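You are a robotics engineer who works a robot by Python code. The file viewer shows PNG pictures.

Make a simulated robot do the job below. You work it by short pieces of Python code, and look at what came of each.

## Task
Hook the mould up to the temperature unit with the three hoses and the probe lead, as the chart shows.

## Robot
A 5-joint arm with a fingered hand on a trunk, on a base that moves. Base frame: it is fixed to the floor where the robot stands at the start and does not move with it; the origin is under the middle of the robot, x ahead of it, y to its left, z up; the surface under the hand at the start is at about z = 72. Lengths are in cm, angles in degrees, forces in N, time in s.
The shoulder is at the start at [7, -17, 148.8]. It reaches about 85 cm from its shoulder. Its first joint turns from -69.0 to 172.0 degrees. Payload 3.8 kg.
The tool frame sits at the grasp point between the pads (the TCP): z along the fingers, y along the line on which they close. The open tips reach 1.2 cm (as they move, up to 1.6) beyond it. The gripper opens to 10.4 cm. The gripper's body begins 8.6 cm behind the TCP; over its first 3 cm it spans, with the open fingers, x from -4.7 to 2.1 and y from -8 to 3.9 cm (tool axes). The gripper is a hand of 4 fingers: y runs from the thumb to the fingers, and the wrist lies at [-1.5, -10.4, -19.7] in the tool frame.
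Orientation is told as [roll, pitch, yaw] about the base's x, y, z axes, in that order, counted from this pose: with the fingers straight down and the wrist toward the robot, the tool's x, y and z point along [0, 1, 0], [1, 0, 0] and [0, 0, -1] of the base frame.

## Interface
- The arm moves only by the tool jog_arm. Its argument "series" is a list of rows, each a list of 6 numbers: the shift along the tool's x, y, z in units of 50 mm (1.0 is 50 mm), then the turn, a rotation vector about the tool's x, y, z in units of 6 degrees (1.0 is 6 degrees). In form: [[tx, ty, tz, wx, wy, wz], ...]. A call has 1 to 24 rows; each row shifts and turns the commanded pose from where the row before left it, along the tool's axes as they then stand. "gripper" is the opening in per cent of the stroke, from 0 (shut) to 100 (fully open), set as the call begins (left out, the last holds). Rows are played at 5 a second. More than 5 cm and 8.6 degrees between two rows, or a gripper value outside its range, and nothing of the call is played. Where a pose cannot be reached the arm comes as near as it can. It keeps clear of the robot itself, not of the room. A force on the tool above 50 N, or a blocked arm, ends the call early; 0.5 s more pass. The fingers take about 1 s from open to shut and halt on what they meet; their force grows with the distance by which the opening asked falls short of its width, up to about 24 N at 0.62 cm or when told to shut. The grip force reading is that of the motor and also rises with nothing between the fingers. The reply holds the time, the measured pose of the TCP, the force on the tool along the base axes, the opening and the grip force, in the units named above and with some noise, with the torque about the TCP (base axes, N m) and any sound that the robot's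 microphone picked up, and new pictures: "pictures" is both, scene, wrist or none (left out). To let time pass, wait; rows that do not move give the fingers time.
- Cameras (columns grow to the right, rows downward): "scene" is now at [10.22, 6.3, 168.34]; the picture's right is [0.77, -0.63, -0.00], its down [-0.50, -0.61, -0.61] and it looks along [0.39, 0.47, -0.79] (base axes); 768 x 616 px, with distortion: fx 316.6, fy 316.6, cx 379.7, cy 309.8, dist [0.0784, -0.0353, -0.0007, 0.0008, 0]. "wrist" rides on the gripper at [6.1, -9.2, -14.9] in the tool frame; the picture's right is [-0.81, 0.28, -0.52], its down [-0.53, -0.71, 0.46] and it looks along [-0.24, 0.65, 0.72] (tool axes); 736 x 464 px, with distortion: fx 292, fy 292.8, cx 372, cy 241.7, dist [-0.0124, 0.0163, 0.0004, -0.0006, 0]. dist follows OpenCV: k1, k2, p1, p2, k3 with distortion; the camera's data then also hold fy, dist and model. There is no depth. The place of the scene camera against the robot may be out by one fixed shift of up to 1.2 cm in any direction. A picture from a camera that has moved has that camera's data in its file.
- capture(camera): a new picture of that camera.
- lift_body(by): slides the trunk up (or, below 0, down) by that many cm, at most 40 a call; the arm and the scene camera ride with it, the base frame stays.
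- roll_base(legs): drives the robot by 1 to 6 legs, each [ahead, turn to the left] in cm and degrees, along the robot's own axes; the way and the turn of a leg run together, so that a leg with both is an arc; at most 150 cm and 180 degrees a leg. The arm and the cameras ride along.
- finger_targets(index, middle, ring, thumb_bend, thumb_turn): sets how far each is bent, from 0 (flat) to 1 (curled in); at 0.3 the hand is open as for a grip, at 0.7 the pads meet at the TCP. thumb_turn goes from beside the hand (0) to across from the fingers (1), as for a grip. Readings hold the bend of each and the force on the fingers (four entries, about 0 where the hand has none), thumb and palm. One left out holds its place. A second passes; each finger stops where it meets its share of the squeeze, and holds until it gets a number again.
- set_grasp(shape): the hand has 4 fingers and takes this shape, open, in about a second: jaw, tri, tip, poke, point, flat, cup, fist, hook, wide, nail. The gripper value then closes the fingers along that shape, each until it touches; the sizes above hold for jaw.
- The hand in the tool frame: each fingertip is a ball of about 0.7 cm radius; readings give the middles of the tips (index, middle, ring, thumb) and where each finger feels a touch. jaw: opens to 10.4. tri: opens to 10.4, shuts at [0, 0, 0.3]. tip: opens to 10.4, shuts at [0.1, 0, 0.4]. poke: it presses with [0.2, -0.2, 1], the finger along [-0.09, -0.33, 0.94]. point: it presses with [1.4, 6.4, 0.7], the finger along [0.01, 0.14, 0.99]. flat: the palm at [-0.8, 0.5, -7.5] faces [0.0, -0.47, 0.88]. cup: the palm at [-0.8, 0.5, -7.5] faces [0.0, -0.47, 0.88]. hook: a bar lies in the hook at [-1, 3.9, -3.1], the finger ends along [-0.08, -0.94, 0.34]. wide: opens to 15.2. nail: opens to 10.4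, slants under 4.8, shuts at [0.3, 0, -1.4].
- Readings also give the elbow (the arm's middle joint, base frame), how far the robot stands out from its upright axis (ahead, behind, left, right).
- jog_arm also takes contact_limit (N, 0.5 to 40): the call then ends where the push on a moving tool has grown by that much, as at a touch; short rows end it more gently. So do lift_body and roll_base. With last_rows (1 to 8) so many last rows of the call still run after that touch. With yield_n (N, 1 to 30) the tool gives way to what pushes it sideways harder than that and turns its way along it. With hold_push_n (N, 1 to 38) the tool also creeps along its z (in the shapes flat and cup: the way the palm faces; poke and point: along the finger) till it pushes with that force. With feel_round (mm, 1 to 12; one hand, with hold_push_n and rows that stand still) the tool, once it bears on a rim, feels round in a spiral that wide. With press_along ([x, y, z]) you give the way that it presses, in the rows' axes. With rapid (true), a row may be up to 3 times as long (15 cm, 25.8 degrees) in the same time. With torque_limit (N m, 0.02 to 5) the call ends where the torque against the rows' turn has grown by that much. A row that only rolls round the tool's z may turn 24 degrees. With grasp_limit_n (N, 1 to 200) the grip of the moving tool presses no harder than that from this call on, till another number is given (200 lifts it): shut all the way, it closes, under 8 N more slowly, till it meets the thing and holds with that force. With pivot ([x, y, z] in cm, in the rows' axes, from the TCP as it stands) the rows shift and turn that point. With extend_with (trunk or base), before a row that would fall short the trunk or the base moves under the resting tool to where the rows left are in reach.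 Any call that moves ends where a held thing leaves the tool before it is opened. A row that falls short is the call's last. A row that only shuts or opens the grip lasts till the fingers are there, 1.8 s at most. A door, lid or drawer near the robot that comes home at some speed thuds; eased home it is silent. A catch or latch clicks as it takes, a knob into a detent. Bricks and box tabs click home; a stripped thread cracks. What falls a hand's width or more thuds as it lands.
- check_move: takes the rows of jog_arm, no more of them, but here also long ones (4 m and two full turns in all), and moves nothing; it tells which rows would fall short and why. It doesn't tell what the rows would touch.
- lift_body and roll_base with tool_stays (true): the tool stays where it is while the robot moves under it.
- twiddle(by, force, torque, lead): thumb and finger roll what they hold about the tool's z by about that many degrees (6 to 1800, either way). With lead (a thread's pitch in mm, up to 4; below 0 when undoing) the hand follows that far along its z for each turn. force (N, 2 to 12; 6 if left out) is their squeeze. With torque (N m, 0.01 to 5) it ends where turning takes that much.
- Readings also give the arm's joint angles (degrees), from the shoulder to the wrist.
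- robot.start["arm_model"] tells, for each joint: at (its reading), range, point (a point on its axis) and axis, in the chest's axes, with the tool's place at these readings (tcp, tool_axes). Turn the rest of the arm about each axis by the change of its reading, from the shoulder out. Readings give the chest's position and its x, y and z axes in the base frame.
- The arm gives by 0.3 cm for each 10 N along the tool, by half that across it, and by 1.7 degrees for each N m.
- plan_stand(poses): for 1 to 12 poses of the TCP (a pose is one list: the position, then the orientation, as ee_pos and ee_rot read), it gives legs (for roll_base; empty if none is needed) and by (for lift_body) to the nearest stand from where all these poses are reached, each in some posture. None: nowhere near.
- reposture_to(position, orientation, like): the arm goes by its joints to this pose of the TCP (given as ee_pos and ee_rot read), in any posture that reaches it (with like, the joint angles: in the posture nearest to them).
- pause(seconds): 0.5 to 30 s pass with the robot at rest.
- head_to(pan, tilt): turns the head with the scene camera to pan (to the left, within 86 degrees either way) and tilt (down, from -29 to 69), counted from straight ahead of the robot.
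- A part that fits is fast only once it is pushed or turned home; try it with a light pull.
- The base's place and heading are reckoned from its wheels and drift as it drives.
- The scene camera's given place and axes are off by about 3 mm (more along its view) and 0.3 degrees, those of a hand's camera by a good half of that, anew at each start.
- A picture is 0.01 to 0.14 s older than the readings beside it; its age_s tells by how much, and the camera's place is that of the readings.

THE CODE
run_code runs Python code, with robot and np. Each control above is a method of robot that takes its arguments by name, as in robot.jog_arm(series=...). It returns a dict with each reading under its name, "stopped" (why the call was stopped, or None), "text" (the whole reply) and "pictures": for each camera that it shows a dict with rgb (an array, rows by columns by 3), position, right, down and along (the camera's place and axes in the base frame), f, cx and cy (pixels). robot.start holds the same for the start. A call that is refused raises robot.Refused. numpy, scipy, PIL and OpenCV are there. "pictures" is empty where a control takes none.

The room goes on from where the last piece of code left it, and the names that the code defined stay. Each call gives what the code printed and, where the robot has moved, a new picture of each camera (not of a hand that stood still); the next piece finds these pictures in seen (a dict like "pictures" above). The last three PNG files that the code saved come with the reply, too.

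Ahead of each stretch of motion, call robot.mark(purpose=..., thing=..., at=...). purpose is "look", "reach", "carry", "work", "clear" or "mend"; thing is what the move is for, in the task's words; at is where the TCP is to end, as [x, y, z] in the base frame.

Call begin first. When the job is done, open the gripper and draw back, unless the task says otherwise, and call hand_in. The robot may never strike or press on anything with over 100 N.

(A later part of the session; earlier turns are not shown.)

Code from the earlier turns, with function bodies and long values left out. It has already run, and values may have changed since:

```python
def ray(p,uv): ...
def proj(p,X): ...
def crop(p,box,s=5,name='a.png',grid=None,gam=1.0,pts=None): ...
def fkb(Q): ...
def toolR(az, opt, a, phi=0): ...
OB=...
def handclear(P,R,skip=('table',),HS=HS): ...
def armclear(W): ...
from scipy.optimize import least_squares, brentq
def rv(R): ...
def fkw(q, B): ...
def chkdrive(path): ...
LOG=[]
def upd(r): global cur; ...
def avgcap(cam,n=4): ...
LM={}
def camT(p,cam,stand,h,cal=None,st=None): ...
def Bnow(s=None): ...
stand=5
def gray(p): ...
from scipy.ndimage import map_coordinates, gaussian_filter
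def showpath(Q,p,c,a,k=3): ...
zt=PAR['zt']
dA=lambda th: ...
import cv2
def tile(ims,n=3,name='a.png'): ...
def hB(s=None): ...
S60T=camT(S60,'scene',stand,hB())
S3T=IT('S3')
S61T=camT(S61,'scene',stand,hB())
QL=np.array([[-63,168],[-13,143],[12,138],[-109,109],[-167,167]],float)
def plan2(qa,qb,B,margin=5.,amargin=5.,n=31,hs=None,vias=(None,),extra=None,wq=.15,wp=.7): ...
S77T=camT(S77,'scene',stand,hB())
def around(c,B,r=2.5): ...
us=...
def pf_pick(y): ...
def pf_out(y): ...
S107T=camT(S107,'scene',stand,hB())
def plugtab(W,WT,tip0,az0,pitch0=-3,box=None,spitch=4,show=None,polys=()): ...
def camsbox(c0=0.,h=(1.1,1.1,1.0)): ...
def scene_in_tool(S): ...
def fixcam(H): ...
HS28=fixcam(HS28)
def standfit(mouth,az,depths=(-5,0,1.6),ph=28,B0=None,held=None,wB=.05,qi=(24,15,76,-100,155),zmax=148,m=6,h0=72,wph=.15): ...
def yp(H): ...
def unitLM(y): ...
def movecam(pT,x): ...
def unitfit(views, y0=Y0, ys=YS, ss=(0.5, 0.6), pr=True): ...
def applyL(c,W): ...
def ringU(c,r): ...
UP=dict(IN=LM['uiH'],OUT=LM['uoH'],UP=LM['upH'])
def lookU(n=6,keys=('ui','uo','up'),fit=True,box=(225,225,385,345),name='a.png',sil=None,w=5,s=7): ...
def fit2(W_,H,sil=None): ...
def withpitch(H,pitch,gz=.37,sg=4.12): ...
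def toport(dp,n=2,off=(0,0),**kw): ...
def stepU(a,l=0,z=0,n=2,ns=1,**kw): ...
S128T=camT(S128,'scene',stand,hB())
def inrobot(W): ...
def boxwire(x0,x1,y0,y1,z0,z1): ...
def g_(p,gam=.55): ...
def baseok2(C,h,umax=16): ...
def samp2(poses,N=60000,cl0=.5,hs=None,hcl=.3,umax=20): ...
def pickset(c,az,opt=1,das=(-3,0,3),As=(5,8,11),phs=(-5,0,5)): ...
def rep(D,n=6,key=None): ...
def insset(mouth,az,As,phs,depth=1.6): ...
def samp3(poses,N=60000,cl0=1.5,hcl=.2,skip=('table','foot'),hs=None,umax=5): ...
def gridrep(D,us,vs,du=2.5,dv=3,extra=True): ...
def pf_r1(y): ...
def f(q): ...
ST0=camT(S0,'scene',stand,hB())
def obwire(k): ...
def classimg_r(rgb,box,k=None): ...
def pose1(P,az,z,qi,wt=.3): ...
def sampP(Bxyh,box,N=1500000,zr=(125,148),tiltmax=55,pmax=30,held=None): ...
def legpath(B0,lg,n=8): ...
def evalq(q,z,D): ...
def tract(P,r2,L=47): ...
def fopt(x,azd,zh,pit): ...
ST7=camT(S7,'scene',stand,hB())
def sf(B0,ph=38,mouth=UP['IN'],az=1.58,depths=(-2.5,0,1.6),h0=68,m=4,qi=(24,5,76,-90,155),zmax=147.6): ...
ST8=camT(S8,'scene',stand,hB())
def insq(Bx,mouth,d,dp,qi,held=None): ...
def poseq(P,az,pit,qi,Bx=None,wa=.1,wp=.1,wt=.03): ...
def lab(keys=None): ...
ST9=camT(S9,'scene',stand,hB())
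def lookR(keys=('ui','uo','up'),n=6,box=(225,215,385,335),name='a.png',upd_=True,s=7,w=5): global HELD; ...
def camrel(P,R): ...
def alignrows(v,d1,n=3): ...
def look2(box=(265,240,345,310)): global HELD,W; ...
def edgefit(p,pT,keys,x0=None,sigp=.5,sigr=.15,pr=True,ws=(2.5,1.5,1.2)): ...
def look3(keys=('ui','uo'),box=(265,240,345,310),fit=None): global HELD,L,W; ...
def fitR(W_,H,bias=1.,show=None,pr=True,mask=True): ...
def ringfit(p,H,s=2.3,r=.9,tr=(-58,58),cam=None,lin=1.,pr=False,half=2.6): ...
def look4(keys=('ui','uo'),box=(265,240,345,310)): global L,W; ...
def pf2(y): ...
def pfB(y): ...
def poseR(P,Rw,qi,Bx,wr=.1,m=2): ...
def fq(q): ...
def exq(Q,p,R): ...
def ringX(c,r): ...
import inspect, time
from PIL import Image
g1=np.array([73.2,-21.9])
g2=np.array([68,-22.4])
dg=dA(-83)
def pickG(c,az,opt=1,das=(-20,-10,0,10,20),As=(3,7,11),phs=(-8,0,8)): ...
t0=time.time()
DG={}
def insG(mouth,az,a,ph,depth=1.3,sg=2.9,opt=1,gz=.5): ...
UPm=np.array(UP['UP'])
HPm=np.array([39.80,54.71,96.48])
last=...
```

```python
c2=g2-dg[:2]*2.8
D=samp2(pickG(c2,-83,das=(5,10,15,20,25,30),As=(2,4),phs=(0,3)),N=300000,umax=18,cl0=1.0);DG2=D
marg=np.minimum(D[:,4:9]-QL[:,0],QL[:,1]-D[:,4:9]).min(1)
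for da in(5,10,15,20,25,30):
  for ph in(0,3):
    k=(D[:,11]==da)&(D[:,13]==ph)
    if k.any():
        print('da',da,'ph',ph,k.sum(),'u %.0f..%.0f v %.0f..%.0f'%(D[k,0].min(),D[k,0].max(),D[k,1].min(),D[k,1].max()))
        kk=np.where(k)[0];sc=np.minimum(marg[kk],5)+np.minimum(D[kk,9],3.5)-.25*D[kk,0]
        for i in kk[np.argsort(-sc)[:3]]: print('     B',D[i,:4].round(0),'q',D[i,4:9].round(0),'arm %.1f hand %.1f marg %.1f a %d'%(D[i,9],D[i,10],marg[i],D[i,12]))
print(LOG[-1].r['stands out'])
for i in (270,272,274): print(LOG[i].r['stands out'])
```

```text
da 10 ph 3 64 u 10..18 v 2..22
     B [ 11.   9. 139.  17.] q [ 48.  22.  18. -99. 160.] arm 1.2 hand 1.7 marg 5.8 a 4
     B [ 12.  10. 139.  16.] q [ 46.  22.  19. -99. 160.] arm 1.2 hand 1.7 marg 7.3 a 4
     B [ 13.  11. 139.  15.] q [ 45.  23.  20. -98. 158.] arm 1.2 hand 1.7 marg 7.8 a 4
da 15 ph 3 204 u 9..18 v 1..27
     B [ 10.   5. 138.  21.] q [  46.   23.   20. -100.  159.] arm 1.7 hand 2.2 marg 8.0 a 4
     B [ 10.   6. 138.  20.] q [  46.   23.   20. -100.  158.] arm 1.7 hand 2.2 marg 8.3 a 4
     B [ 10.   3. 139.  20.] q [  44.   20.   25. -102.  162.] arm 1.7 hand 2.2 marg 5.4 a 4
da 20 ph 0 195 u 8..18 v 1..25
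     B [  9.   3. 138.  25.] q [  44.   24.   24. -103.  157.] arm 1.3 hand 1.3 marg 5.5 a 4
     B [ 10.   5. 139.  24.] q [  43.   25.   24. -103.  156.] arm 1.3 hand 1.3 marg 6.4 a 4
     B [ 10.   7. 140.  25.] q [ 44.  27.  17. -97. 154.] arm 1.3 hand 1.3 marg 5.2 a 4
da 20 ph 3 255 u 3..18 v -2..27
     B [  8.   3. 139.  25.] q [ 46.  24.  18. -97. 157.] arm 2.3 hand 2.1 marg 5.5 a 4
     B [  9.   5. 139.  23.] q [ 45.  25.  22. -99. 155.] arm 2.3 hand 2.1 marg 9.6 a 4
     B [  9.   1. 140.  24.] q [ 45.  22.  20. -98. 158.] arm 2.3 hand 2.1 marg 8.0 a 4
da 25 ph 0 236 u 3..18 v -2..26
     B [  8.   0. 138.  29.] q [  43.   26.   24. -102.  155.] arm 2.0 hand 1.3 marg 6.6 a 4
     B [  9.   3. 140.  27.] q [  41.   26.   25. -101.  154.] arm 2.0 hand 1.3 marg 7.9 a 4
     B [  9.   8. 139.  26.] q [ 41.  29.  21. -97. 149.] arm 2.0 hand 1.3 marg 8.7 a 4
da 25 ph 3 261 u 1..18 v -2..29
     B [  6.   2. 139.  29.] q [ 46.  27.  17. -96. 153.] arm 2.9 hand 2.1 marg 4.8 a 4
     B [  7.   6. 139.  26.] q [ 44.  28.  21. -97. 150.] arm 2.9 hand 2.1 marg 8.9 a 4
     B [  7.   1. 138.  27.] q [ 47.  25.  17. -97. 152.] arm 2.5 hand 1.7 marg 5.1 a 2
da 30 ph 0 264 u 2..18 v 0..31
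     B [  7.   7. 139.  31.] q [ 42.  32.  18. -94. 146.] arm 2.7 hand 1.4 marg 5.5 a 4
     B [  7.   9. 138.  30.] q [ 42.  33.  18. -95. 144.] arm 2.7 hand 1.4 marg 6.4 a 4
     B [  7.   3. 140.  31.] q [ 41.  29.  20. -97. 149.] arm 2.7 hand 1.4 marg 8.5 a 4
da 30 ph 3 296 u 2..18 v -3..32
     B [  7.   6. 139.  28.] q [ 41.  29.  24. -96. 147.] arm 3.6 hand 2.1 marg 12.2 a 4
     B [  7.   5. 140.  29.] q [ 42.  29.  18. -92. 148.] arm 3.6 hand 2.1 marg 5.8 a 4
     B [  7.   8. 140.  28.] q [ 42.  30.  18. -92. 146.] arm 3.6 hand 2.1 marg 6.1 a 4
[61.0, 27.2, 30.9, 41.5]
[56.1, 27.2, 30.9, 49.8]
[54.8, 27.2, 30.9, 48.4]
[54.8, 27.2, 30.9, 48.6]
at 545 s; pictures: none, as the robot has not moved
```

```python
seenk=set()
for i,s_ in enumerate(LOG):
    r=s_.r
    if 'fingertips' in r:
        k=(r.get('shape'),round(r['finger_gap']*3))
        if k not in seenk: seenk.add(k);print(i,r.get('shape'),r['finger_gap'],r['gripper_force'],r['fingertips'],r['bend'])
print([k for k in LM]);print({k:np.round(LM[k],1).tolist() for k in LM if k.lower().startswith(('s','w','f'))})
for i in range(270,278): 
    R_=LOG[i].R;print(i,LOG[i].P.round(2),R_[:,0].round(2),R_[:,2].round(2),LOG[i].r['force'],LOG[i].r['fingertips'],LOG[i].r['touch'])
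for i in range(326,331): 
    R_=LOG[i].R;print(i,LOG[i].P.round(2),R_[:,0].round(2),R_[:,2].round(2),LOG[i].r['force'],LOG[i].r['fingertips'],LOG[i].r['touch'])
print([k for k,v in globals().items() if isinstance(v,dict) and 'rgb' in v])
```

```text
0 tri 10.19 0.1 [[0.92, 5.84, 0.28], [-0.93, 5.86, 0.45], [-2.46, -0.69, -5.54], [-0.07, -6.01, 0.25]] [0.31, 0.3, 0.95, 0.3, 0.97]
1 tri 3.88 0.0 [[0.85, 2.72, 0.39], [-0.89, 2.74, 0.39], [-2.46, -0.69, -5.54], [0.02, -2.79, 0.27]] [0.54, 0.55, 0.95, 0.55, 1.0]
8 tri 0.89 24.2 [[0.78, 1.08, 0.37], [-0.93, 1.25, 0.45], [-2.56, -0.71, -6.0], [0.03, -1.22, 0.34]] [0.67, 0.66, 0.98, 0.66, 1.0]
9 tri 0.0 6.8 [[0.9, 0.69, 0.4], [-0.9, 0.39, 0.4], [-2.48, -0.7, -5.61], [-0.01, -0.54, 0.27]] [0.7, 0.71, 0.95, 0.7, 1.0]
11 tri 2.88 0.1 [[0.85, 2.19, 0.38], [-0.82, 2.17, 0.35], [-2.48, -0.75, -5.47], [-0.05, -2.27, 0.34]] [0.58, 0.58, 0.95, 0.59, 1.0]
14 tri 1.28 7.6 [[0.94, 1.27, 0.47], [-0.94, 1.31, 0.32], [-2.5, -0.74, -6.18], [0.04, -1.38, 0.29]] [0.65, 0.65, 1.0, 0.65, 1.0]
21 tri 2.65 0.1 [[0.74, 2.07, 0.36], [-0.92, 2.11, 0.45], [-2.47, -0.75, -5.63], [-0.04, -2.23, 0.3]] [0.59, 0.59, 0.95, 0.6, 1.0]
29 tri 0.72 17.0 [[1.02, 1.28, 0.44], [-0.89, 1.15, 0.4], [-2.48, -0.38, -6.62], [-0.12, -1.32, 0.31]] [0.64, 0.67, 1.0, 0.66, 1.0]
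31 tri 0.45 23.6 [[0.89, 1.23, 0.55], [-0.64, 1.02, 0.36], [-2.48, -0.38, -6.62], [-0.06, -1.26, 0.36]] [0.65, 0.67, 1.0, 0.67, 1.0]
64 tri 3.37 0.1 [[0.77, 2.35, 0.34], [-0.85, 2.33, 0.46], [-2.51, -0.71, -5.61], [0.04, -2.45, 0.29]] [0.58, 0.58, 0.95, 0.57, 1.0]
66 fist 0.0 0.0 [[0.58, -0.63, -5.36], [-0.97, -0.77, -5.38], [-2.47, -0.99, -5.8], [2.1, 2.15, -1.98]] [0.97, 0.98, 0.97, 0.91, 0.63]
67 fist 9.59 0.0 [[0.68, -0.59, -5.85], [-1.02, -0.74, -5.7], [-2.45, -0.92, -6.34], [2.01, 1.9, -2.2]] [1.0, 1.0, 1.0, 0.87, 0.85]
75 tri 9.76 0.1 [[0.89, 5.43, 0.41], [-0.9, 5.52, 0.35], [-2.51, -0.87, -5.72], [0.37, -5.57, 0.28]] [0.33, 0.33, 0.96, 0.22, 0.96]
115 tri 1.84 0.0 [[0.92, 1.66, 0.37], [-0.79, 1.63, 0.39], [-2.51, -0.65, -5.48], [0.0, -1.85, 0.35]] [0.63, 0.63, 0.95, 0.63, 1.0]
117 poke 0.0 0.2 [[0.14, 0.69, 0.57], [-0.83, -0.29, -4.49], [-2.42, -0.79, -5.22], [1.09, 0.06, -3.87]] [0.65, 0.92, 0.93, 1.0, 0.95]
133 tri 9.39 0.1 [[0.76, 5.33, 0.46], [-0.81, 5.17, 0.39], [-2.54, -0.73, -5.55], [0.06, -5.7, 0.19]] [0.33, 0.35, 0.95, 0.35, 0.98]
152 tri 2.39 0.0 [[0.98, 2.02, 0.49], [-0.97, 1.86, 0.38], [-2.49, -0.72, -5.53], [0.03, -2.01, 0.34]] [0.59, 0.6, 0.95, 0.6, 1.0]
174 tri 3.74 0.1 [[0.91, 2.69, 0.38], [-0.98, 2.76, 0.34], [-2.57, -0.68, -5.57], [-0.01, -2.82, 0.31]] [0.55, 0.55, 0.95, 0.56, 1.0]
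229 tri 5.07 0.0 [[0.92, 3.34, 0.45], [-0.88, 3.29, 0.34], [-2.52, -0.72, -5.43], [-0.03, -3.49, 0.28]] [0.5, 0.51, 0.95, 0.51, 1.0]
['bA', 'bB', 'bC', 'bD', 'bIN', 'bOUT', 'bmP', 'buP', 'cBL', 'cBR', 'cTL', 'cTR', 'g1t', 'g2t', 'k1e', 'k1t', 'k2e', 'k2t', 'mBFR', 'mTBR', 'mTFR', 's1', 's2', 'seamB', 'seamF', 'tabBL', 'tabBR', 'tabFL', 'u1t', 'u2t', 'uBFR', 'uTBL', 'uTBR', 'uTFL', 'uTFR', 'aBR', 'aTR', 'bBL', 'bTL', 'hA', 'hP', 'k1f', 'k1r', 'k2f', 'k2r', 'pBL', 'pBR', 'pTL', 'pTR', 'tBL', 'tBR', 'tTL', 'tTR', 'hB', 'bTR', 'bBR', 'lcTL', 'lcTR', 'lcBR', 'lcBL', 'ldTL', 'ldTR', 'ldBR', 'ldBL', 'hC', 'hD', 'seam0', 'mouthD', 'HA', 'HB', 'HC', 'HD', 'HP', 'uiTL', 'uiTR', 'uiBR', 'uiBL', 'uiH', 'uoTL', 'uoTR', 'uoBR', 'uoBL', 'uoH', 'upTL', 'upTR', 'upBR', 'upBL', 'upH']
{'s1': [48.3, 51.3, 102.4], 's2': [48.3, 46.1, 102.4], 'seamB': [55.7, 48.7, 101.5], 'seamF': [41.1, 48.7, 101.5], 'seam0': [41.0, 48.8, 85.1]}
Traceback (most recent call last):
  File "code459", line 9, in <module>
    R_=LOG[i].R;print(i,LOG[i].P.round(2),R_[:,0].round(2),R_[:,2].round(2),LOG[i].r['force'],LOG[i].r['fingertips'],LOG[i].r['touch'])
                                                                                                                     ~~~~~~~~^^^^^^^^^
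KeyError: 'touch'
at 545 s; pictures: none, as the robot has not moved
```

```python
Image.fromarray(ST0['rgb']).save('a.png');Image.fromarray(S61T['rgb']).save('b.png')
uv=proj(ST0,[70,-18,85.7]);print(uv)
b=(int(uv[0])-45,int(uv[1])-35,int(uv[0])+45,int(uv[1])+35)
crop(ST0,b,10,'c.png',grid=10)
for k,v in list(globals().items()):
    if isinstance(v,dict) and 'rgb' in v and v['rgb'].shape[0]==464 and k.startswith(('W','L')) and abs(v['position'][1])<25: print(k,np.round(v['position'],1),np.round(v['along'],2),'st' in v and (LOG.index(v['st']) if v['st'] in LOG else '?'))
```

```text
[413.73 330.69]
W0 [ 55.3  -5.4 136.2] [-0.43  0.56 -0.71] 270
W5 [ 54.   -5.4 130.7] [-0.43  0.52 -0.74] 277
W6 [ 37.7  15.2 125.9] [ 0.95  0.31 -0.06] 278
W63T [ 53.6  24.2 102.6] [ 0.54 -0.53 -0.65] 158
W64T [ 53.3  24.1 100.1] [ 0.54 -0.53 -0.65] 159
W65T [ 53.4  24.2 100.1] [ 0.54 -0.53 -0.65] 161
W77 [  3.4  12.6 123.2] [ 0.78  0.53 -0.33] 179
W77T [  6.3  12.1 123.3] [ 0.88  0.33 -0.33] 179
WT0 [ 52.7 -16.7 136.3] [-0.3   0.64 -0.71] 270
at 545 s; pictures: a.png, b.png, c.png
```

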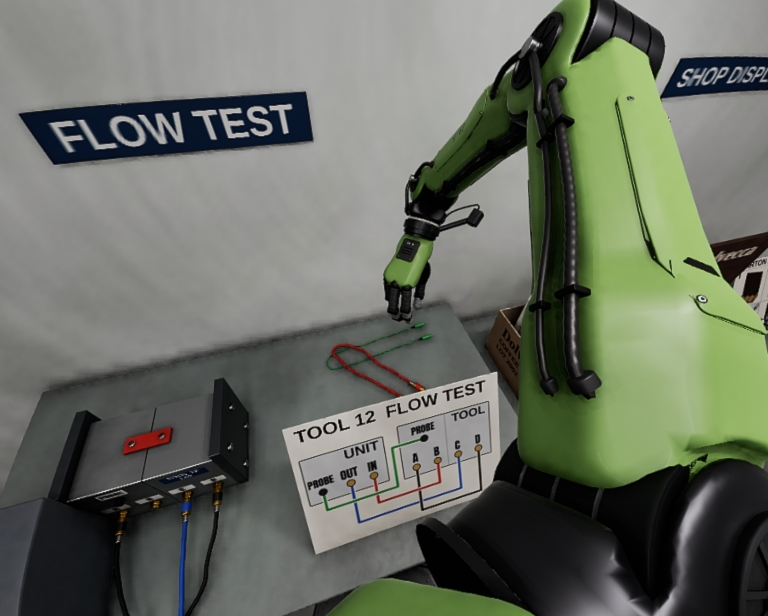

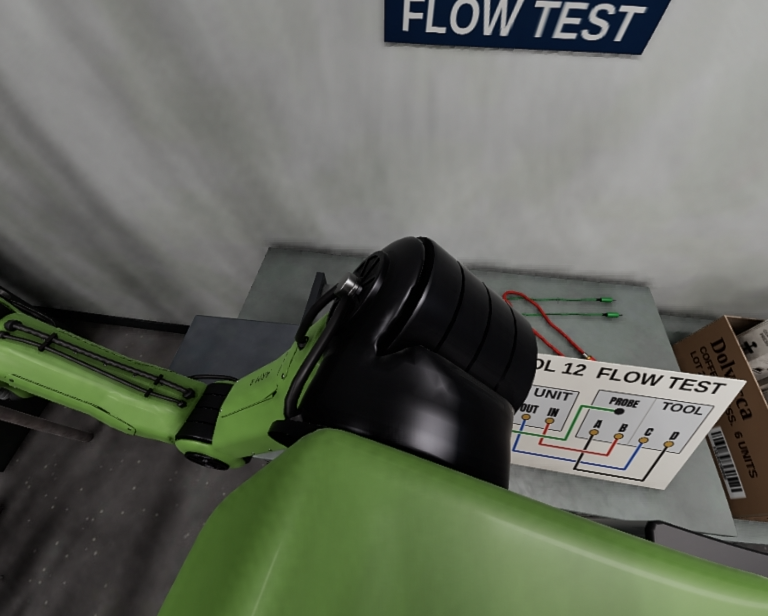

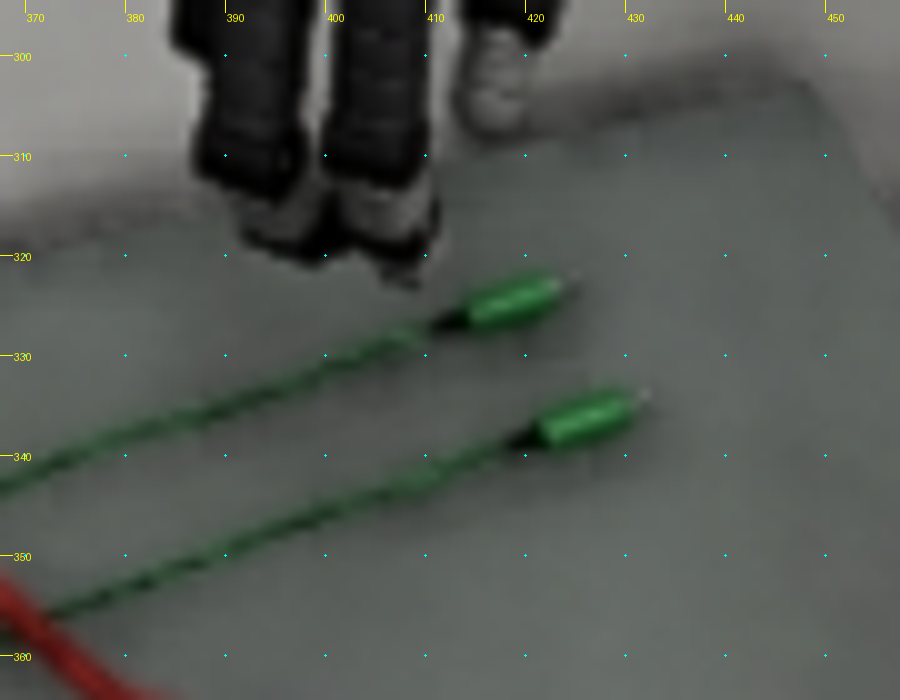

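```python
S200=avgcap('scene',6);S200T=camT(S200,'scene',stand,hB())
def signcorners(p,guess):
    out=[]
    g=p['rgb'].astype(np.float32)[...,0]
    for uv in guess:
        if not(8<uv[0]<760 and 8<uv[1]<608): out.append(None);continue
        out.append(uv)
    return out
def signquad(p):
    rgb=p['rgb'].astype(float);m=((rgb[...,2]-rgb[...,0])>18)&(rgb[...,0]<60)&(rgb[...,2]<110)
    m=cv2.morphologyEx(m.astype(np.uint8),cv2.MORPH_CLOSE,np.ones((5,5)))
    n,lb,st_,ce=cv2.connectedComponentsWithStats(m);res=[]
    for i in range(1,n):
        if st_[i,4]>1500:
            c=cv2.findContours((lb==i).astype(np.uint8),cv2.RETR_EXTERNAL,cv2.CHAIN_APPROX_NONE)[0][0]
            h=cv2.approxPolyDP(cv2.convexHull(c),5,True).reshape(-1,2);res.append(h)
    return res
views=dict(ST0=ST0,S61T=S61T,S3T=S3T,ST8=ST8,ST9=ST9,S200T=S200T,S128T=S128T,S77T=S77T,S60T=S60T,S107T=S107T)
for k,p in views.items():
    for h in signquad(p):
        X=[]
        for uv in h:
            o,v=ray(p,uv.astype(float));X.append((o+v*(82-o[0])/v[0])[1:].round(1).tolist())
        print(k,h.tolist(),X)
```

```text
ST0 [[767, 59], [767, 88], [663, 96], [683, 59]] [[-115.4, 148.6], [-123.3, 141.2], [-84.2, 141.4], [-84.1, 149.0]]
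ST0 [[311, 139], [54, 162], [21, 115], [304, 93]] [[4.4, 141.8], [47.9, 142.2], [47.9, 149.5], [4.4, 149.4]]
S61T [[669, 0], [640, 53], [385, 39], [386, 0]] [[4.5, 149.2], [4.6, 142.0], [48.3, 142.2], [48.3, 147.3]]
S3T [[637, 121], [659, 82], [764, 103], [767, 154]] [[48.9, 142.5], [48.7, 149.6], [31.4, 149.8], [26.0, 142.2]]
ST8 [[384, 76], [385, 43], [556, 57], [542, 96]] [[47.0, 142.5], [46.8, 149.5], [4.4, 149.6], [4.6, 142.1]]
ST9 [[546, 95], [558, 60], [767, 92], [767, 142]] [[48.5, 143.0], [48.5, 149.5], [11.2, 149.8], [6.4, 142.1]]
S200T [[428, 85], [432, 47], [633, 54], [615, 94]] [[48.7, 142.2], [48.7, 149.5], [5.9, 149.6], [5.8, 142.3]]
S128T [[767, 60], [564, 28], [572, 0], [727, 0], [767, 13]] [[11.0, 142.1], [49.0, 142.9], [49.2, 147.4], [22.1, 150.1], [14.6, 149.7]]
S77T [[613, 25], [603, 50], [525, 68], [535, 37]] [[-128.2, 148.4], [-128.3, 141.4], [-84.0, 141.6], [-84.6, 149.0]]
S77T [[249, 87], [259, 129], [0, 183], [0, 127]] [[4.3, 149.2], [4.5, 141.8], [47.9, 142.1], [43.0, 149.6]]
S60T [[767, 46], [629, 32], [640, 0], [745, 0], [763, 15]] [[27.8, 142.1], [48.7, 142.6], [48.8, 147.0], [33.0, 147.7], [29.8, 146.2]]
S107T [[377, 98], [378, 61], [574, 66], [559, 105]] [[48.9, 142.4], [48.7, 149.5], [5.8, 149.5], [5.9, 142.3]]
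at 545 s; pictures: none, as the robot has not moved
```

```python
OB['wall']=(np.array([90.6,30,100.]),np.array([10,200,200.]),np.eye(3))
def gridrep2(D,us,vs,du=1.5,dv=2.5,pen=None):
    marg=np.minimum(D[:,4:9]-QL[:,0],QL[:,1]-D[:,4:9]).min(1);print('      '+''.join('| v=%-31d'%v for v in vs))
    for u_ in us:
        row=''
        for v_ in vs:
            k=(abs(D[:,0]-u_)<du)&(abs(D[:,1]-v_)<dv)
            if k.any():
                i=np.where(k)[0][np.argmax(np.minimum(marg[k],8)+np.minimum(D[k,9],4)-(0 if pen is None else pen(D[k])))];row+='| h%3.0f z%3.0f m%2.0f c%3.1f d%2.0f f%2.0f q%4.0f'%(D[i,3],D[i,2],marg[i],D[i,9],D[i,11],D[i,13],D[i,8])
            else: row+='|'+' '*34
        print('u%4d '%u_+row)
D1=samp2(pickG(c2,-83,das=(10,15,20,25),As=(6,),phs=(8,10,12)),N=400000,umax=18,cl0=2,hcl=2)
print('g2');gridrep2(D1,range(-3,13,3),range(0,26,5),pen=lambda D:.2*D[:,11]+.3*D[:,13])
D2=samp2(pickG((62,-3),-58,das=(-5,0,5),As=(6,),phs=(-2,0,2)),N=400000,umax=18,cl0=2,hcl=2)
print('g1 later');gridrep2(D2,range(-6,13,3),range(0,31,5),pen=lambda D:.2*abs(D[:,11]))
D3=samp3([insG(HPm,0,6,ph)+((0,6,ph),) for ph in(12,16,20,25,30)],N=400000,hcl=.1,skip=('table','foot','probe'),hs=HS28,umax=12)
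print('P');gridrep2(D3,range(-12,10,3),range(0,31,5))
```

```text
g2
      | v=0                              | v=5                              | v=10                             | v=15                             | v=20                             | v=25                             
u  -3 |                                  |                                  |                                  |                                  |                                  |                                  
u   0 | h 28 z137 m 4 c2.9 d25 f12 q 156| h 28 z135 m 1 c2.8 d25 f12 q 152|                                  |                                  |                                  |                                  
u   3 | h 28 z138 m 8 c3.3 d25 f 8 q 156| h 24 z138 m11 c2.2 d25 f10 q 153| h 23 z135 m 0 c3.0 d20 f12 q 152|                                  |                                  |                                  
u   6 | h 24 z142 m11 c4.0 d25 f10 q 156| h 21 z139 m10 c2.7 d20 f 8 q 157| h 19 z140 m11 c3.4 d20 f10 q 155| h 17 z139 m10 c3.2 d25 f12 q 145|                                  |                                  
u   9 | h 22 z145 m10 c4.0 d25 f10 q 157| h 18 z138 m 8 c2.2 d15 f 8 q 159| h 15 z142 m 8 c3.5 d15 f12 q 159| h 13 z140 m12 c3.5 d15 f12 q 155| h 16 z139 m10 c3.6 d25 f10 q 142| h 16 z138 m 1 c4.0 d25 f10 q 138
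u  12 | h 22 z148 m 9 c4.0 d25 f10 q 158| h 16 z145 m 9 c4.1 d20 f12 q 158| h 13 z144 m 9 c3.5 d15 f12 q 158| h  9 z141 m10 c3.1 d10 f12 q 157| h  8 z139 m10 c3.1 d10 f12 q 153| h 11 z139 m 9 c4.0 d25 f10 q 136
g1 later
      | v=0                              | v=5                              | v=10                             | v=15                             | v=20                             | v=25                             | v=30                             
u  -6 |                                  |                                  |                                  |                                  |                                  |                                  |                                  
u  -3 |                                  |                                  |                                  | h 37 z138 m 0 c2.4 d 5 f 2 q 154|                                  |                                  |                                  
u   0 | h 42 z139 m 4 c2.4 d 5 f-2 q 163| h 38 z141 m 6 c2.4 d 5 f 0 q 161| h 35 z142 m 7 c2.7 d 5 f 2 q 158| h 36 z140 m 7 c2.0 d 5 f-2 q 154| h 32 z140 m 2 c3.0 d 0 f 2 q 156| h 35 z139 m 2 c2.5 d 5 f-2 q 148| h 28 z136 m 1 c2.1 d 0 f 2 q 144
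u   3 | h 39 z141 m 2 c3.1 d 5 f 2 q 165| h 38 z142 m 6 c3.1 d 5 f 0 q 161| h 35 z145 m 7 c4.6 d 5 f 0 q 160| h 31 z145 m 9 c3.9 d 5 f 2 q 156| h 30 z145 m 9 c3.7 d 5 f 2 q 154| h 31 z141 m 8 c2.4 d 5 f-2 q 148| h 26 z142 m 8 c3.0 d 5 f 2 q 146
u   6 | h 39 z144 m 0 c5.3 d 5 f 0 q 167| h 38 z144 m 4 c5.2 d 5 f-2 q 163| h 35 z146 m 6 c4.5 d 5 f-2 q 161| h 28 z145 m 8 c4.3 d 0 f 2 q 159| h 25 z146 m10 c4.5 d 0 f 2 q 156| h 23 z145 m10 c4.3 d 0 f 2 q 152| h 25 z143 m 8 c4.0 d 0 f 0 q 150
u   9 |                                  | h 36 z148 m 2 c6.0 d 5 f-2 q 165| h 30 z148 m 5 c3.1 d 5 f 2 q 162| h 32 z148 m 8 c6.3 d 5 f-2 q 159| h 26 z148 m 9 c6.2 d 0 f 0 q 158| h 25 z146 m 8 c5.7 d 0 f-2 q 153| h 23 z146 m 9 c5.3 d 0 f 0 q 151
u  12 |                                  |                                  | h 31 z148 m 4 c2.3 d 5 f-2 q 163| h 28 z148 m 2 c3.4 d 0 f-2 q 165| h 25 z147 m 9 c4.8 d 0 f-2 q 158| h 25 z148 m 9 c6.1 d 0 f-2 q 155| h 20 z147 m17 c4.1 d 0 f-2 q 150
P
      | v=0                              | v=5                              | v=10                             | v=15                             | v=20                             | v=25                             | v=30                             
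u -12 | h 85 z138 m10 c6.2 d 0 f20 q 157| h 89 z142 m 8 c5.4 d 0 f12 q 156| h 81 z146 m 8 c5.4 d 0 f12 q 155| h 73 z148 m 9 c6.2 d 0 f20 q 155| h 59 z147 m 7 c7.7 d 0 f30 q 148| h 57 z146 m 5 c7.7 d 0 f30 q 146|                                  
u  -9 | h 86 z140 m 8 c6.2 d 0 f20 q 158| h 83 z144 m 8 c5.8 d 0 f16 q 159| h 80 z146 m 8 c5.8 d 0 f16 q 158| h 66 z146 m 6 c7.7 d 0 f30 q 155| h 64 z148 m 4 c6.9 d 0 f25 q 152|                                  |                                  
u  -6 | h 92 z141 m 6 c5.4 d 0 f12 q 161| h 72 z144 m 8 c7.7 d 0 f30 q 159| h 84 z148 m 6 c5.4 d 0 f12 q 161| h 71 z148 m 4 c6.9 d 0 f25 q 159| h 69 z148 m 2 c6.9 d 0 f25 q 158|                                  |                                  
u  -3 | h 94 z139 m 5 c5.4 d 0 f12 q 162| h 89 z145 m 4 c5.4 d 0 f12 q 163| h 76 z148 m 2 c6.9 d 0 f25 q 165| h 72 z148 m 1 c6.9 d 0 f25 q 161|                                  |                                  |                                  
u   0 | h 92 z141 m 1 c5.4 d 0 f12 q 166| h 76 z145 m 2 c6.7 d 0 f30 q 165| h 75 z146 m 2 c6.5 d 0 f30 q 165| h 73 z148 m 4 c7.3 d 0 f30 q 163|                                  |                                  |                                  
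u   3 |                                  |                                  |                                  |                                  |                                  |                                  |                                  
u   6 |                                  |                                  |                                  |                                  |                                  |                                  |                                  
u   9 |                                  |                                  |                                  |                                  |                                  |                                  |
at 545 s; pictures: none, as the robot has not moved
```

```python
from PIL import ImageDraw
def showline(p,X,s=6,gam=.5,m=25):
    uv=proj(p,X);b=(max(0,int(uv[:,0].min())-m),max(0,int(uv[:,1].min())-m),min(768,int(uv[:,0].max())+m),min(616,int(uv[:,1].max())+m))
    return crop(p,b,s,None,gam=gam,pts=uv)
ims=[]
for p in(S200T,S61T,S3T,S107T):
    X=[[82,v,z] for v in(150,170,190) for z in(0,)]
    ims.append(showline(p,X,5))
tile(ims,2,'a.png')
# wall profile
for nm,p,vs in(('S200T',S200T,(140,190)),('S61T',S61T,(140,190)),('S3T',S3T,(140,190)),('S107T',S107T,(140,190)),('ST8',ST8,(170,210))):
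    us=np.arange(72,96,1.0);g=gray(p['rgb']) if callable(gray) else None
    pr_=[]
    for u_ in us:
        uv=proj(p,[[u_,v,0] for v in np.linspace(*vs,40)]);pr_.append(map_coordinates(p['rgb'].astype(float).mean(2),[uv[:,1],uv[:,0]],order=1).mean())
    print(nm,np.round(pr_).astype(int).tolist())
print(us)
```

```text
Traceback (most recent call last):
  File "code464", line 12, in <module>
    us=np.arange(72,96,1.0);g=gray(p['rgb']) if callable(gray) else None
                              ~~~~^^^^^^^^^^
  File "code41", line 2, in gray
    def gray(p): return cv2.cvtColor(p['rgb'],cv2.COLOR_RGB2GRAY).astype(np.float32)
                                     ~^^^^^^^
IndexError: only integers, slices (`:`), ellipsis (`...`), numpy.newaxis (`None`) and integer or boolean arrays are valid indices
at 545 s; pictures: a.png
```

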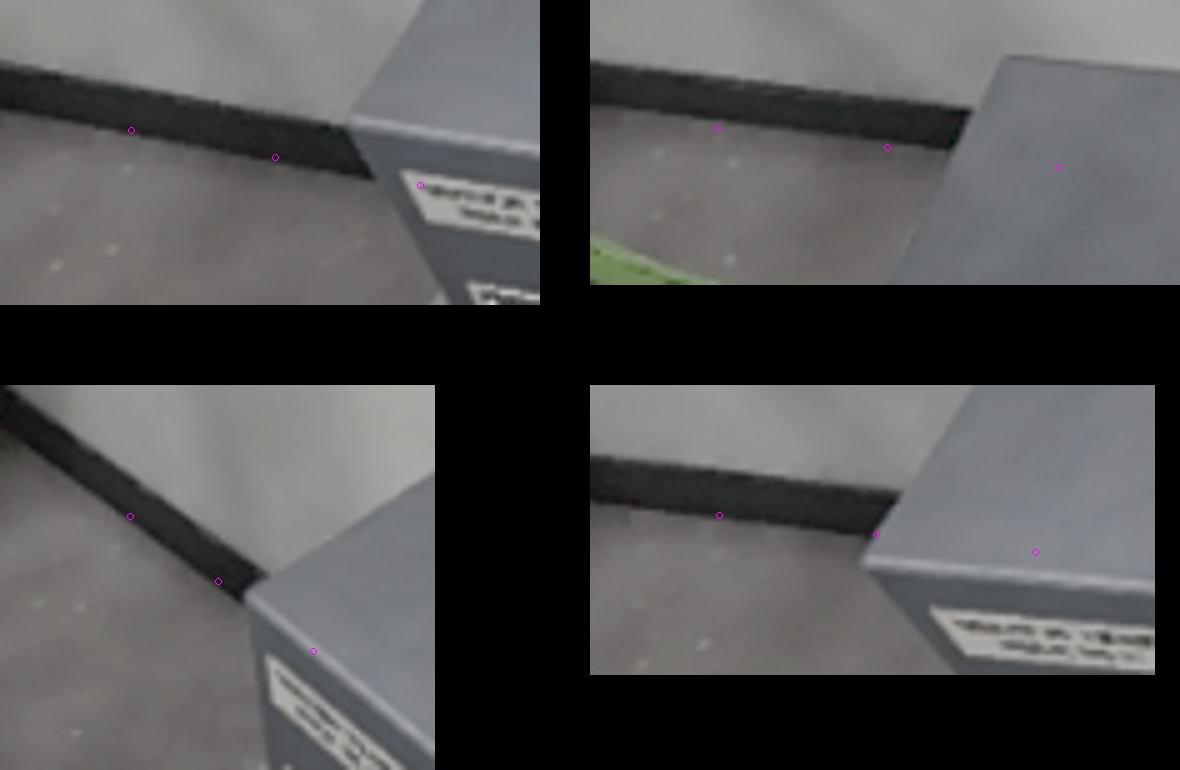

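```python
def prof(p,vs,us,z=0):
    out=[]
    for u_ in us:
        uv=proj(p,[[u_,v,z] for v in np.linspace(*vs,40)]);out.append(map_coordinates(p['rgb'].astype(float).mean(2),[uv[:,1],uv[:,0]],order=1).mean())
    return np.round(out).astype(int).tolist()
us=np.arange(78,96,1.0);print(us.astype(int).tolist())
for nm,p,vs in(('S200T',S200T,(170,190)),('S200T',S200T,(210,230)),('S61T',S61T,(170,190)),('S3T',S3T,(170,190)),('S107T',S107T,(180,200)),('ST8',ST8,(200,220))): print(nm,vs,prof(p,vs,us))
ims=[]
for p in(S61T,ST0,S77T,ST7):
    X=[[82,v,0] for v in(-80,-100,-120,-140,-170,-200,-240)]
    ims.append(showline(p,X,4,m=30))
tile(ims,2,'a.png');Image.fromarray(S77T['rgb']).save('b.png')
```

```text
[78, 79, 80, 81, 82, 83, 84, 85, 86, 87, 88, 89, 90, 91, 92, 93, 94, 95]
S200T (170, 190) [42, 37, 33, 24, 6, 6, 6, 6, 6, 7, 18, 61, 73, 75, 76, 76, 76, 76]
S200T (210, 230) [10, 9, 8, 6, 2, 2, 2, 2, 2, 3, 8, 38, 52, 56, 61, 65, 69, 72]
S61T (170, 190) [49, 44, 39, 35, 31, 12, 6, 7, 7, 9, 19, 62, 67, 70, 71, 72, 72, 73]
S3T (170, 190) [44, 40, 35, 21, 6, 6, 7, 7, 7, 10, 38, 70, 75, 76, 77, 77, 77, 76]
S107T (180, 200) [47, 43, 39, 33, 8, 6, 7, 7, 7, 8, 22, 74, 80, 82, 83, 83, 83, 82]
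ST8 (200, 220) [23, 24, 26, 26, 24, 22, 20, 20, 21, 24, 23, 22, 23, 24, 26, 32, 34, 31]
at 545 s; pictures: b.png
```

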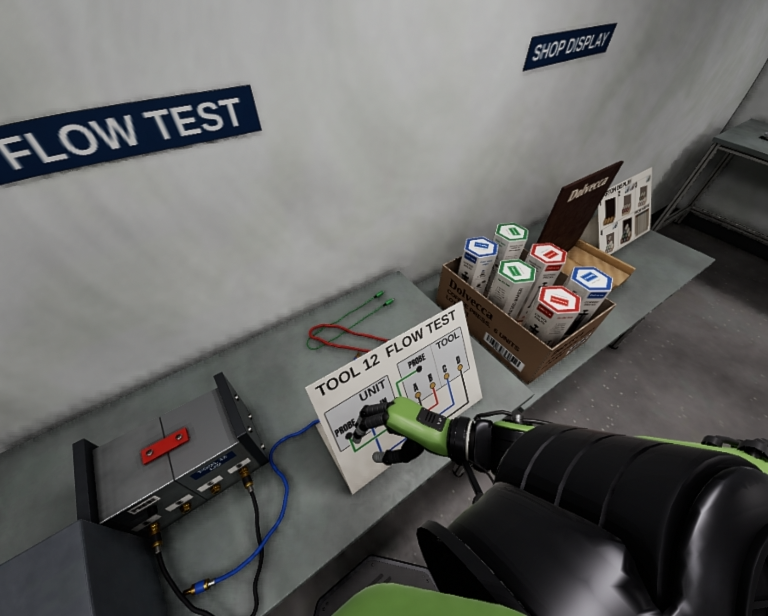

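```python
OB['wall']=(np.array([92.,30,100.]),np.array([10,200,200.]),np.eye(3))
c2=np.array([68.07,-22.5])-dg[:2]*2.8
def gfit(uv,c=c2,az=-83,off=.5,pr=True,hfix=None,qi=(44,27,22,-95,152),cl=2.3,q3min=20):
    def f(x):
        Rw=toolR(az+x[7],1,x[8],x[9]);P=np.r_[c,zt+1.2]+off*dA(az+x[7]-90);p,R,W,_=fkw(x[:5],[uv[0],uv[1],x[5],x[6]])
        return np.r_[20*(p-P),400*rv(R@Rw.T),.2*x[7],.6*(x[8]-5.5),.9*x[9],3*np.clip(QL[:,0]+4-x[:5],0,None),3*np.clip(x[:5]-QL[:,1]+4,0,None),1*max(0,q3min-x[2]),3*max(0,138.5-x[5]),
          8*max(0,cl-armclear(W[None])[0]),8*max(0,cl-handclear(p,R,('table','foot'),HS28)),0 if hfix is None else 10*(x[6]-hfix)]
    s=least_squares(f,np.r_[qi,139,15,20,6,2]);x=s.x;p,R,W,_=fkw(x[:5],[uv[0],uv[1],x[5],x[6]])
    if pr: print(np.round(uv,1),'q',x[:5].round(0),'z %.1f h %.1f da %.1f a %.1f phi %.1f'%tuple(x[5:]),'arm %.1f hand %.1f'%(armclear(W[None])[0],handclear(p,R,('table','foot'),HS28)),'cost %.1f'%s.cost,'elbow',W[2].round(0))
    return x
for u_ in(6,8,10,12,14):
    for v_ in(8,14,20): gfit((u_,v_))
```

```text
[6 8] q [ 42.  33.  20. -95. 152.] z 138.2 h 30.2 da 24.9 a 8.8 phi 1.4 arm 3.6 hand 2.8 cost 15.8 elbow [ 48.  -8. 119.]
[ 6 14] q [ 39.  37.  20. -89. 145.] z 138.1 h 30.0 da 30.1 a 9.8 phi 1.6 arm 3.5 hand 3.2 cost 23.5 elbow [ 47.  -5. 119.]
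[ 6 20] q [ 35.  41.  19. -82. 137.] z 138.0 h 29.5 da 37.5 a 11.3 phi 1.6 arm 3.1 hand 3.9 cost 36.8 elbow [ 46.  -2. 119.]
[8 8] q [ 43.  29.  20. -98. 156.] z 138.3 h 26.3 da 18.6 a 7.9 phi 1.1 arm 2.5 hand 2.5 cost 8.8 elbow [ 49.  -9. 119.]
[ 8 14] q [ 40.  34.  20. -93. 149.] z 138.2 h 26.7 da 23.7 a 8.8 phi 1.3 arm 3.4 hand 2.7 cost 14.5 elbow [ 49.  -6. 119.]
[ 8 20] q [ 37.  39.  20. -86. 140.] z 138.1 h 26.8 da 31.0 a 10.2 phi 1.5 arm 3.8 hand 3.3 cost 25.0 elbow [ 48.  -3. 119.]
[10  8] q [  41.   25.   28. -103.  159.] z 138.5 h 21.1 da 15.4 a 7.2 phi 1.9 arm 2.2 hand 2.7 cost 7.1 elbow [ 49. -11. 117.]
[10 14] q [ 42.  31.  20. -96. 153.] z 138.3 h 22.9 da 17.5 a 7.8 phi 1.1 arm 2.3 hand 2.5 cost 7.8 elbow [ 50.  -7. 119.]
[10 20] q [ 39.  37.  20. -90. 144.] z 138.2 h 23.9 da 24.6 a 9.1 phi 1.3 arm 3.6 hand 2.8 cost 15.7 elbow [ 49.  -3. 119.]
[12  8] q [  36.   23.   35. -105.  160.] z 139.7 h 19.0 da 15.4 a 7.2 phi 1.9 arm 2.2 hand 2.7 cost 7.1 elbow [ 48. -11. 116.]
[12 14] q [  39.   27.   30. -102.  154.] z 138.5 h 17.8 da 15.4 a 7.2 phi 1.9 arm 2.2 hand 2.7 cost 7.1 elbow [ 49.  -8. 117.]
[12 20] q [ 40.  34.  20. -93. 148.] z 138.3 h 20.6 da 18.5 a 8.1 phi 1.0 arm 2.5 hand 2.5 cost 8.8 elbow [ 50.  -4. 119.]
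[14  8] q [  33.   21.   39. -105.  161.] z 141.4 h 17.7 da 15.4 a 7.2 phi 1.9 arm 2.2 hand 2.7 cost 7.1 elbow [ 48. -12. 116.]
[14 14] q [  34.   25.   38. -104.  155.] z 139.4 h 15.5 da 15.4 a 7.2 phi 1.9 arm 2.2 hand 2.7 cost 7.1 elbow [ 48.  -9. 116.]
[14 20] q [ 38.  30.  28. -98. 150.] z 138.5 h 15.4 da 15.4 a 7.2 phi 1.9 arm 2.2 hand 2.7 cost 7.1 elbow [ 50.  -6. 117.]
at 545 s; pictures: none, as the robot has not moved
```

```python
so=np.array([s_.r['stands out'] for s_ in LOG if 'stands out' in s_.r]);print(so.min(0),so.max(0))
B0=Bnow();S1_=np.array([12.,15.5,17.5]);xg=gfit(S1_[:2]);S1_[2]=xg[6]
e=S1_[:2]-B0[:2];hd=np.degrees(np.arctan2(e[1],e[0]));print(hd,np.linalg.norm(e))
lg=[[0,hd-B0[3]],[np.linalg.norm(e),0],[0,S1_[2]-hd]];Dp=legpath(B0,lg,10);print(np.round(lg,1),chkdrive(Dp))
hs=HS28
def f(q):
    P,RR,c,a=evalq(q,B0[2],Dp);L=np.linalg.norm(np.diff(P,axis=0),axis=1).sum()
    return np.r_[2*np.clip(7-c,0,None),2*np.clip(6-a,0,None),.06*(q-cur.q),.06*(q-xg[:5]),np.clip(QL[:,0]+3-q,0,None),np.clip(q-QL[:,1]+3,0,None),.03*L]
best_=None
for qi in([30,0,90,-100,140],[10,0,110,-100,140],[50,10,70,-100,150],[20,20,100,-90,150]):
    s=least_squares(f,np.array(qi,float));P,RR,c,a=evalq(s.x,B0[2],Dp)
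    print(s.x.round(0),'cost %.1f'%s.cost,'hand %.1f arm %.1f'%(c.min(),a.min()),P[::10].round(0).tolist(),'z axis',RR[0][:,2].round(2))
    if best_ is None or s.cost<best_[0]: best_=(s.cost,s.x)
qtr=best_[1]
```

```text
[27.2 27.2 30.9 30.9] [76.5 27.2 30.9 67.9]
[12.  15.5] q [ 40.  29.  27. -99. 153.] z 138.5 h 18.0 da 15.4 a 7.2 phi 1.9 arm 2.2 hand 2.7 cost 7.1 elbow [ 49.  -7. 118.]
-24.22783739618092 43.620549543127744
[[  0.  -72.1]
 [ 43.6   0. ]
 [  0.   42.2]] max u of body 28.4, nearest leg 46.3, min u -27.8
[  47.  -10.  129. -106.  141.] cost 49.2 hand 6.8 arm 6.0 [[19.0, 72.0, 150.0], [23.0, 0.0, 150.0], [63.0, -18.0, 150.0], [72.0, 25.0, 150.0]] z axis [0.22 0.95 0.23]
[-10.  -6. 139. -52. 162.] cost 79.0 hand 6.8 arm 4.6 [[18.0, 60.0, 127.0], [12.0, -2.0, 127.0], [51.0, -20.0, 127.0], [65.0, 16.0, 127.0]] z axis [0.51 0.76 0.4 ]
[  43.  -17.   90. -113.  101.] cost 113.7 hand 5.6 arm 4.8 [[12.0, 82.0, 123.0], [30.0, 11.0, 123.0], [70.0, -7.0, 123.0], [70.0, 38.0, 123.0]] z axis [-0.43  0.71 -0.56]
[ 38.  60.  43. -96. 144.] cost 28.1 hand 6.9 arm 6.3 [[54.0, 5.0, 120.0], [-30.0, -53.0, 120.0], [10.0, -71.0, 120.0], [69.0, -50.0, 120.0]] z axis [ 0.56 -0.25 -0.79]
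at 545 s; pictures: none, as the robot has not moved
```

```python
OB['box']=(np.array([55.,-65,96]),np.array([30,27,20.]),np.eye(3))
rng=np.random.default_rng(0)
Q=np.c_[rng.uniform(-10,90,40000),rng.uniform(-10,70,40000),rng.uniform(30,135,40000),rng.uniform(-106,-30,40000),rng.uniform(120,164,40000)]
p,R,W=fkb(Q);z=p[:,2]+B0[2];ok=(z>118)&(z<132)
cost=np.linalg.norm(Q-cur.q,axis=1)+np.linalg.norm(Q-xg[:5],axis=1)
idx=np.where(ok)[0];idx=idx[np.argsort(cost[idx])][:2500];out=[]
for i in idx:
    P,RR,c,a=evalq(Q[i],B0[2],Dp[::2])
    if c.min()>5.5 and a.min()>5: out.append((cost[i]+.3*np.linalg.norm(np.diff(P,axis=0),axis=1).sum(),i,c.min(),a.min(),P[::5].round(0).tolist()))
out.sort(key=lambda t:t[0]);print(len(out))
for o in out[:10]: print('%.0f'%o[0],Q[o[1]].round(0),'hand %.1f arm %.1f'%o[2:4],o[4],R[o[1]][:,2].round(2))
```

```text
100
157 [ 47.  61.  40. -90. 144.] hand 6.4 arm 5.9 [[58.0, 6.0, 125.0], [-28.0, -56.0, 125.0], [12.0, -74.0, 125.0], [72.0, -51.0, 125.0]] [ 0.34 -0.6  -0.72]
159 [  41.   63.   44. -102.  146.] hand 5.9 arm 7.0 [[53.0, 3.0, 124.0], [-32.0, -53.0, 124.0], [8.0, -71.0, 124.0], [67.0, -51.0, 124.0]] [ 0.14 -0.6  -0.79]
160 [  53.   61.   37. -104.  149.] hand 5.8 arm 5.6 [[53.0, 6.0, 124.0], [-29.0, -52.0, 124.0], [11.0, -70.0, 124.0], [68.0, -48.0, 124.0]] [ 0.19 -0.53 -0.82]
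161 [ 40.  63.  43. -82. 146.] hand 6.4 arm 7.2 [[59.0, 4.0, 125.0], [-29.0, -59.0, 125.0], [11.0, -77.0, 125.0], [73.0, -54.0, 125.0]] [ 0.38 -0.68 -0.63]
161 [ 42.  65.  38. -93. 151.] hand 5.8 arm 8.5 [[54.0, -1.0, 124.0], [-35.0, -55.0, 124.0], [5.0, -73.0, 124.0], [66.0, -55.0, 124.0]] [ 0.16 -0.68 -0.72]
163 [  37.   62.   54. -100.  141.] hand 6.0 arm 6.1 [[55.0, 7.0, 126.0], [-27.0, -54.0, 126.0], [13.0, -72.0, 126.0], [71.0, -48.0, 126.0]] [ 0.26 -0.61 -0.75]
163 [ 37.  66.  40. -91. 149.] hand 6.4 arm 9.2 [[54.0, -2.0, 124.0], [-36.0, -56.0, 124.0], [3.0, -74.0, 124.0], [66.0, -56.0, 124.0]] [ 0.16 -0.71 -0.69]
164 [ 30.  63.  52. -88. 136.] hand 5.5 arm 7.5 [[57.0, 5.0, 123.0], [-29.0, -56.0, 123.0], [11.0, -74.0, 123.0], [71.0, -52.0, 123.0]] [ 0.28 -0.62 -0.74]
165 [ 32.  67.  45. -92. 147.] hand 6.9 arm 9.2 [[54.0, -2.0, 125.0], [-36.0, -56.0, 125.0], [4.0, -74.0, 125.0], [66.0, -56.0, 125.0]] [ 0.15 -0.71 -0.69]
165 [ 40.  66.  46. -89. 145.] hand 8.5 arm 8.0 [[58.0, 2.0, 129.0], [-32.0, -58.0, 129.0], [8.0, -76.0, 129.0], [71.0, -55.0, 129.0]] [ 0.31 -0.7  -0.64]
at 545 s; pictures: none, as the robot has not moved
```

```python
S1a=np.r_[S1_[:2]-11*dA(S1_[2])[:2],S1_[2]]
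e=S1a[:2]-B0[:2];hd=np.degrees(np.arctan2(e[1],e[0]))
lg=[[0,hd-B0[3]],[np.linalg.norm(e),0],[0,S1a[2]-hd]];Dp=legpath(B0,lg,10);print(S1a,np.round(lg,1))
def f(q):
    P,RR,c,a=evalq(q,B0[2],Dp);L=np.linalg.norm(np.diff(P,axis=0),axis=1).sum()
    return np.r_[2*np.clip(7-c,0,None),2*np.clip(6-a,0,None),.06*(q-cur.q),.06*(q-xg[:5]),np.clip(QL[:,0]+3-q,0,None),np.clip(q-QL[:,1]+3,0,None),.03*L,.3*max(0,q[1]-25)]
res=[]
for qi in([30,0,90,-100,140],[10,0,110,-100,140],[50,10,70,-100,150],[20,20,100,-90,150]):
    s=least_squares(f,np.array(qi,float));P,RR,c,a=evalq(s.x,B0[2],Dp)
    print(s.x.round(0),'cost %.1f'%s.cost,'hand %.1f arm %.1f'%(c.min(),a.min()),P[::10].round(0).tolist(),'z axis',RR[0][:,2].round(2));res.append((s.cost,s.x))
qtr=min(res,key=lambda t:t[0])[1]
Ba=np.r_[S1a[:2],B0[2],S1a[2]]
Q,p,c,a=plan2(qtr,xg[:5],Ba,margin=5,amargin=4,hs=HS28);showpath(Q,p,c,a)
```

```text
[ 1.54 12.1  18.02] [[  0.  -83.9]
 [ 36.2   0. ]
 [  0.   54. ]]
[  32.  -16.  105. -104.  143.] cost 79.4 hand 6.9 arm 4.1 [[16.0, 79.0, 123.0], [22.0, -5.0, 123.0], [51.0, -27.0, 123.0], [62.0, 30.0, 123.0]] z axis [ 0.1   0.95 -0.3 ]
[ 10.  -2. 124. -60. 141.] cost 51.1 hand 6.8 arm 5.8 [[24.0, 68.0, 128.0], [12.0, -14.0, 128.0], [42.0, -35.0, 128.0], [64.0, 17.0, 128.0]] z axis [0.32 0.91 0.24]
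[  61.  -10.   60. -106.  137.] cost 30.6 hand 6.9 arm 11.8 [[23.0, 84.0, 125.0], [28.0, -12.0, 125.0], [58.0, -33.0, 125.0], [71.0, 31.0, 125.0]] z axis [-0.04  0.79 -0.61]
[  40.   29.   92. -107.  126.] cost 38.6 hand 6.3 arm 5.8 [[47.0, 50.0, 125.0], [-3.0, -39.0, 125.0], [26.0, -60.0, 125.0], [74.0, -10.0, 125.0]] z axis [ 0.5   0.55 -0.66]
    [  61.  -10.   60. -106.  137.] [ 71.   31.1 124.6] hand 7.8 arm 12.9
    [  58.   -6.   59. -108.  139.] [ 71.4  26.2 120.3] hand 6.5 arm 11.3
    [  55.   -2.   58. -109.  141.] [ 71.3  21.1 116.1] hand 5.7 arm 9.9
    [  53.    2.   56. -109.  144.] [ 71.   15.9 112.1] hand 5.2 arm 8.6
    [  51.    6.   53. -109.  145.] [ 70.2  10.5 108.4] hand 5.0 arm 7.6
    [  49.   10.   49. -109.  147.] [ 68.9   4.9 105.2] hand 5.1 arm 7.0
    [  48.   14.   44. -109.  148.] [ 67.   -0.8 102.4] hand 5.7 arm 6.7
    [  46.   18.   39. -109.  149.] [ 64.7  -6.5 100. ] hand 6.7 arm 6.5
    [  45.   21.   35. -107.  150.] [ 62.2 -12.1  97.9] hand 8.3 arm 6.2
    [  42.   25.   31. -104.  152.] [ 59.6 -17.7  95.8] hand 9.3 arm 5.8
    [ 40.  29.  27. -99. 153.] [ 56.8 -23.3  93.9] hand 7.5 arm 5.4
at 545 s; pictures: none, as the robot has not moved
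```

```python
def f(q):
    P,RR,c,a=evalq(q,B0[2],Dp)
    return np.r_[2*np.clip(6.5-c,0,None),2*np.clip(5.5-a,0,None),.05*(q-cur.q),.05*(q-xg[:5]),np.clip(QL[:,0]+3-q,0,None),np.clip(q-QL[:,1]+3,0,None),.5*(q[1]-q2w)]
for q2w in(5,12,20,26):
    s=least_squares(f,np.array([40,q2w,92,-105,128.]));P,RR,c,a=evalq(s.x,B0[2],Dp)
    print(s.x.round(0),'cost %.1f'%s.cost,'hand %.1f arm %.1f'%(c.min(),a.min()),P[::10].round(0).tolist(),'z axis',RR[0][:,2].round(2),c.argmin())
    s=least_squares(f,np.array([15,q2w,120,-90,140.]));P,RR,c,a=evalq(s.x,B0[2],Dp)
    print(s.x.round(0),'cost %.1f'%s.cost,'hand %.1f arm %.1f'%(c.min(),a.min()),P[::10].round(0).tolist(),'z axis',RR[0][:,2].round(2),c.argmin())
```

```text
[  47.    4.   87. -106.  141.] cost 9.3 hand 6.3 arm 5.7 [[34.0, 72.0, 126.0], [17.0, -24.0, 126.0], [46.0, -46.0, 126.0], [74.0, 14.0, 126.0]] z axis [ 0.32  0.81 -0.5 ] 30
[  7.   1. 125. -57. 149.] cost 27.7 hand 6.3 arm 5.2 [[25.0, 66.0, 128.0], [10.0, -15.0, 128.0], [40.0, -36.0, 128.0], [63.0, 14.0, 128.0]] z axis [0.38 0.88 0.29] 20
[  46.   11.   89. -107.  139.] cost 11.4 hand 5.7 arm 5.3 [[38.0, 66.0, 125.0], [12.0, -28.0, 125.0], [41.0, -50.0, 125.0], [75.0, 8.0, 125.0]] z axis [ 0.38  0.76 -0.53] 30
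[ -5.  10. 135. -53. 144.] cost 32.6 hand 6.3 arm 5.2 [[22.0, 60.0, 127.0], [4.0, -13.0, 127.0], [33.0, -34.0, 127.0], [58.0, 11.0, 127.0]] z axis [0.28 0.93 0.23] 20
[  43.   21.   91. -107.  133.] cost 12.1 hand 5.6 arm 5.2 [[43.0, 58.0, 125.0], [4.0, -35.0, 125.0], [33.0, -56.0, 125.0], [75.0, -2.0, 125.0]] z axis [ 0.46  0.65 -0.6 ] 30
[ 16.  32. 117. -79. 101.] cost 46.7 hand 6.5 arm 3.8 [[39.0, 54.0, 124.0], [-0.0, -30.0, 124.0], [29.0, -52.0, 124.0], [69.0, -3.0, 124.0]] z axis [ 0.37  0.71 -0.6 ] 19
[  41.   27.   92. -106.  129.] cost 10.5 hand 6.0 arm 5.4 [[46.0, 53.0, 125.0], [-1.0, -38.0, 125.0], [28.0, -59.0, 125.0], [75.0, -8.0, 125.0]] z axis [ 0.49  0.59 -0.64] 30
[  41.   27.   92. -106.  129.] cost 10.5 hand 6.0 arm 5.4 [[46.0, 53.0, 125.0], [-1.0, -38.0, 125.0], [28.0, -59.0, 125.0], [75.0, -8.0, 125.0]] z axis [ 0.49  0.59 -0.64] 30
at 545 s; pictures: none, as the robot has not moved
```

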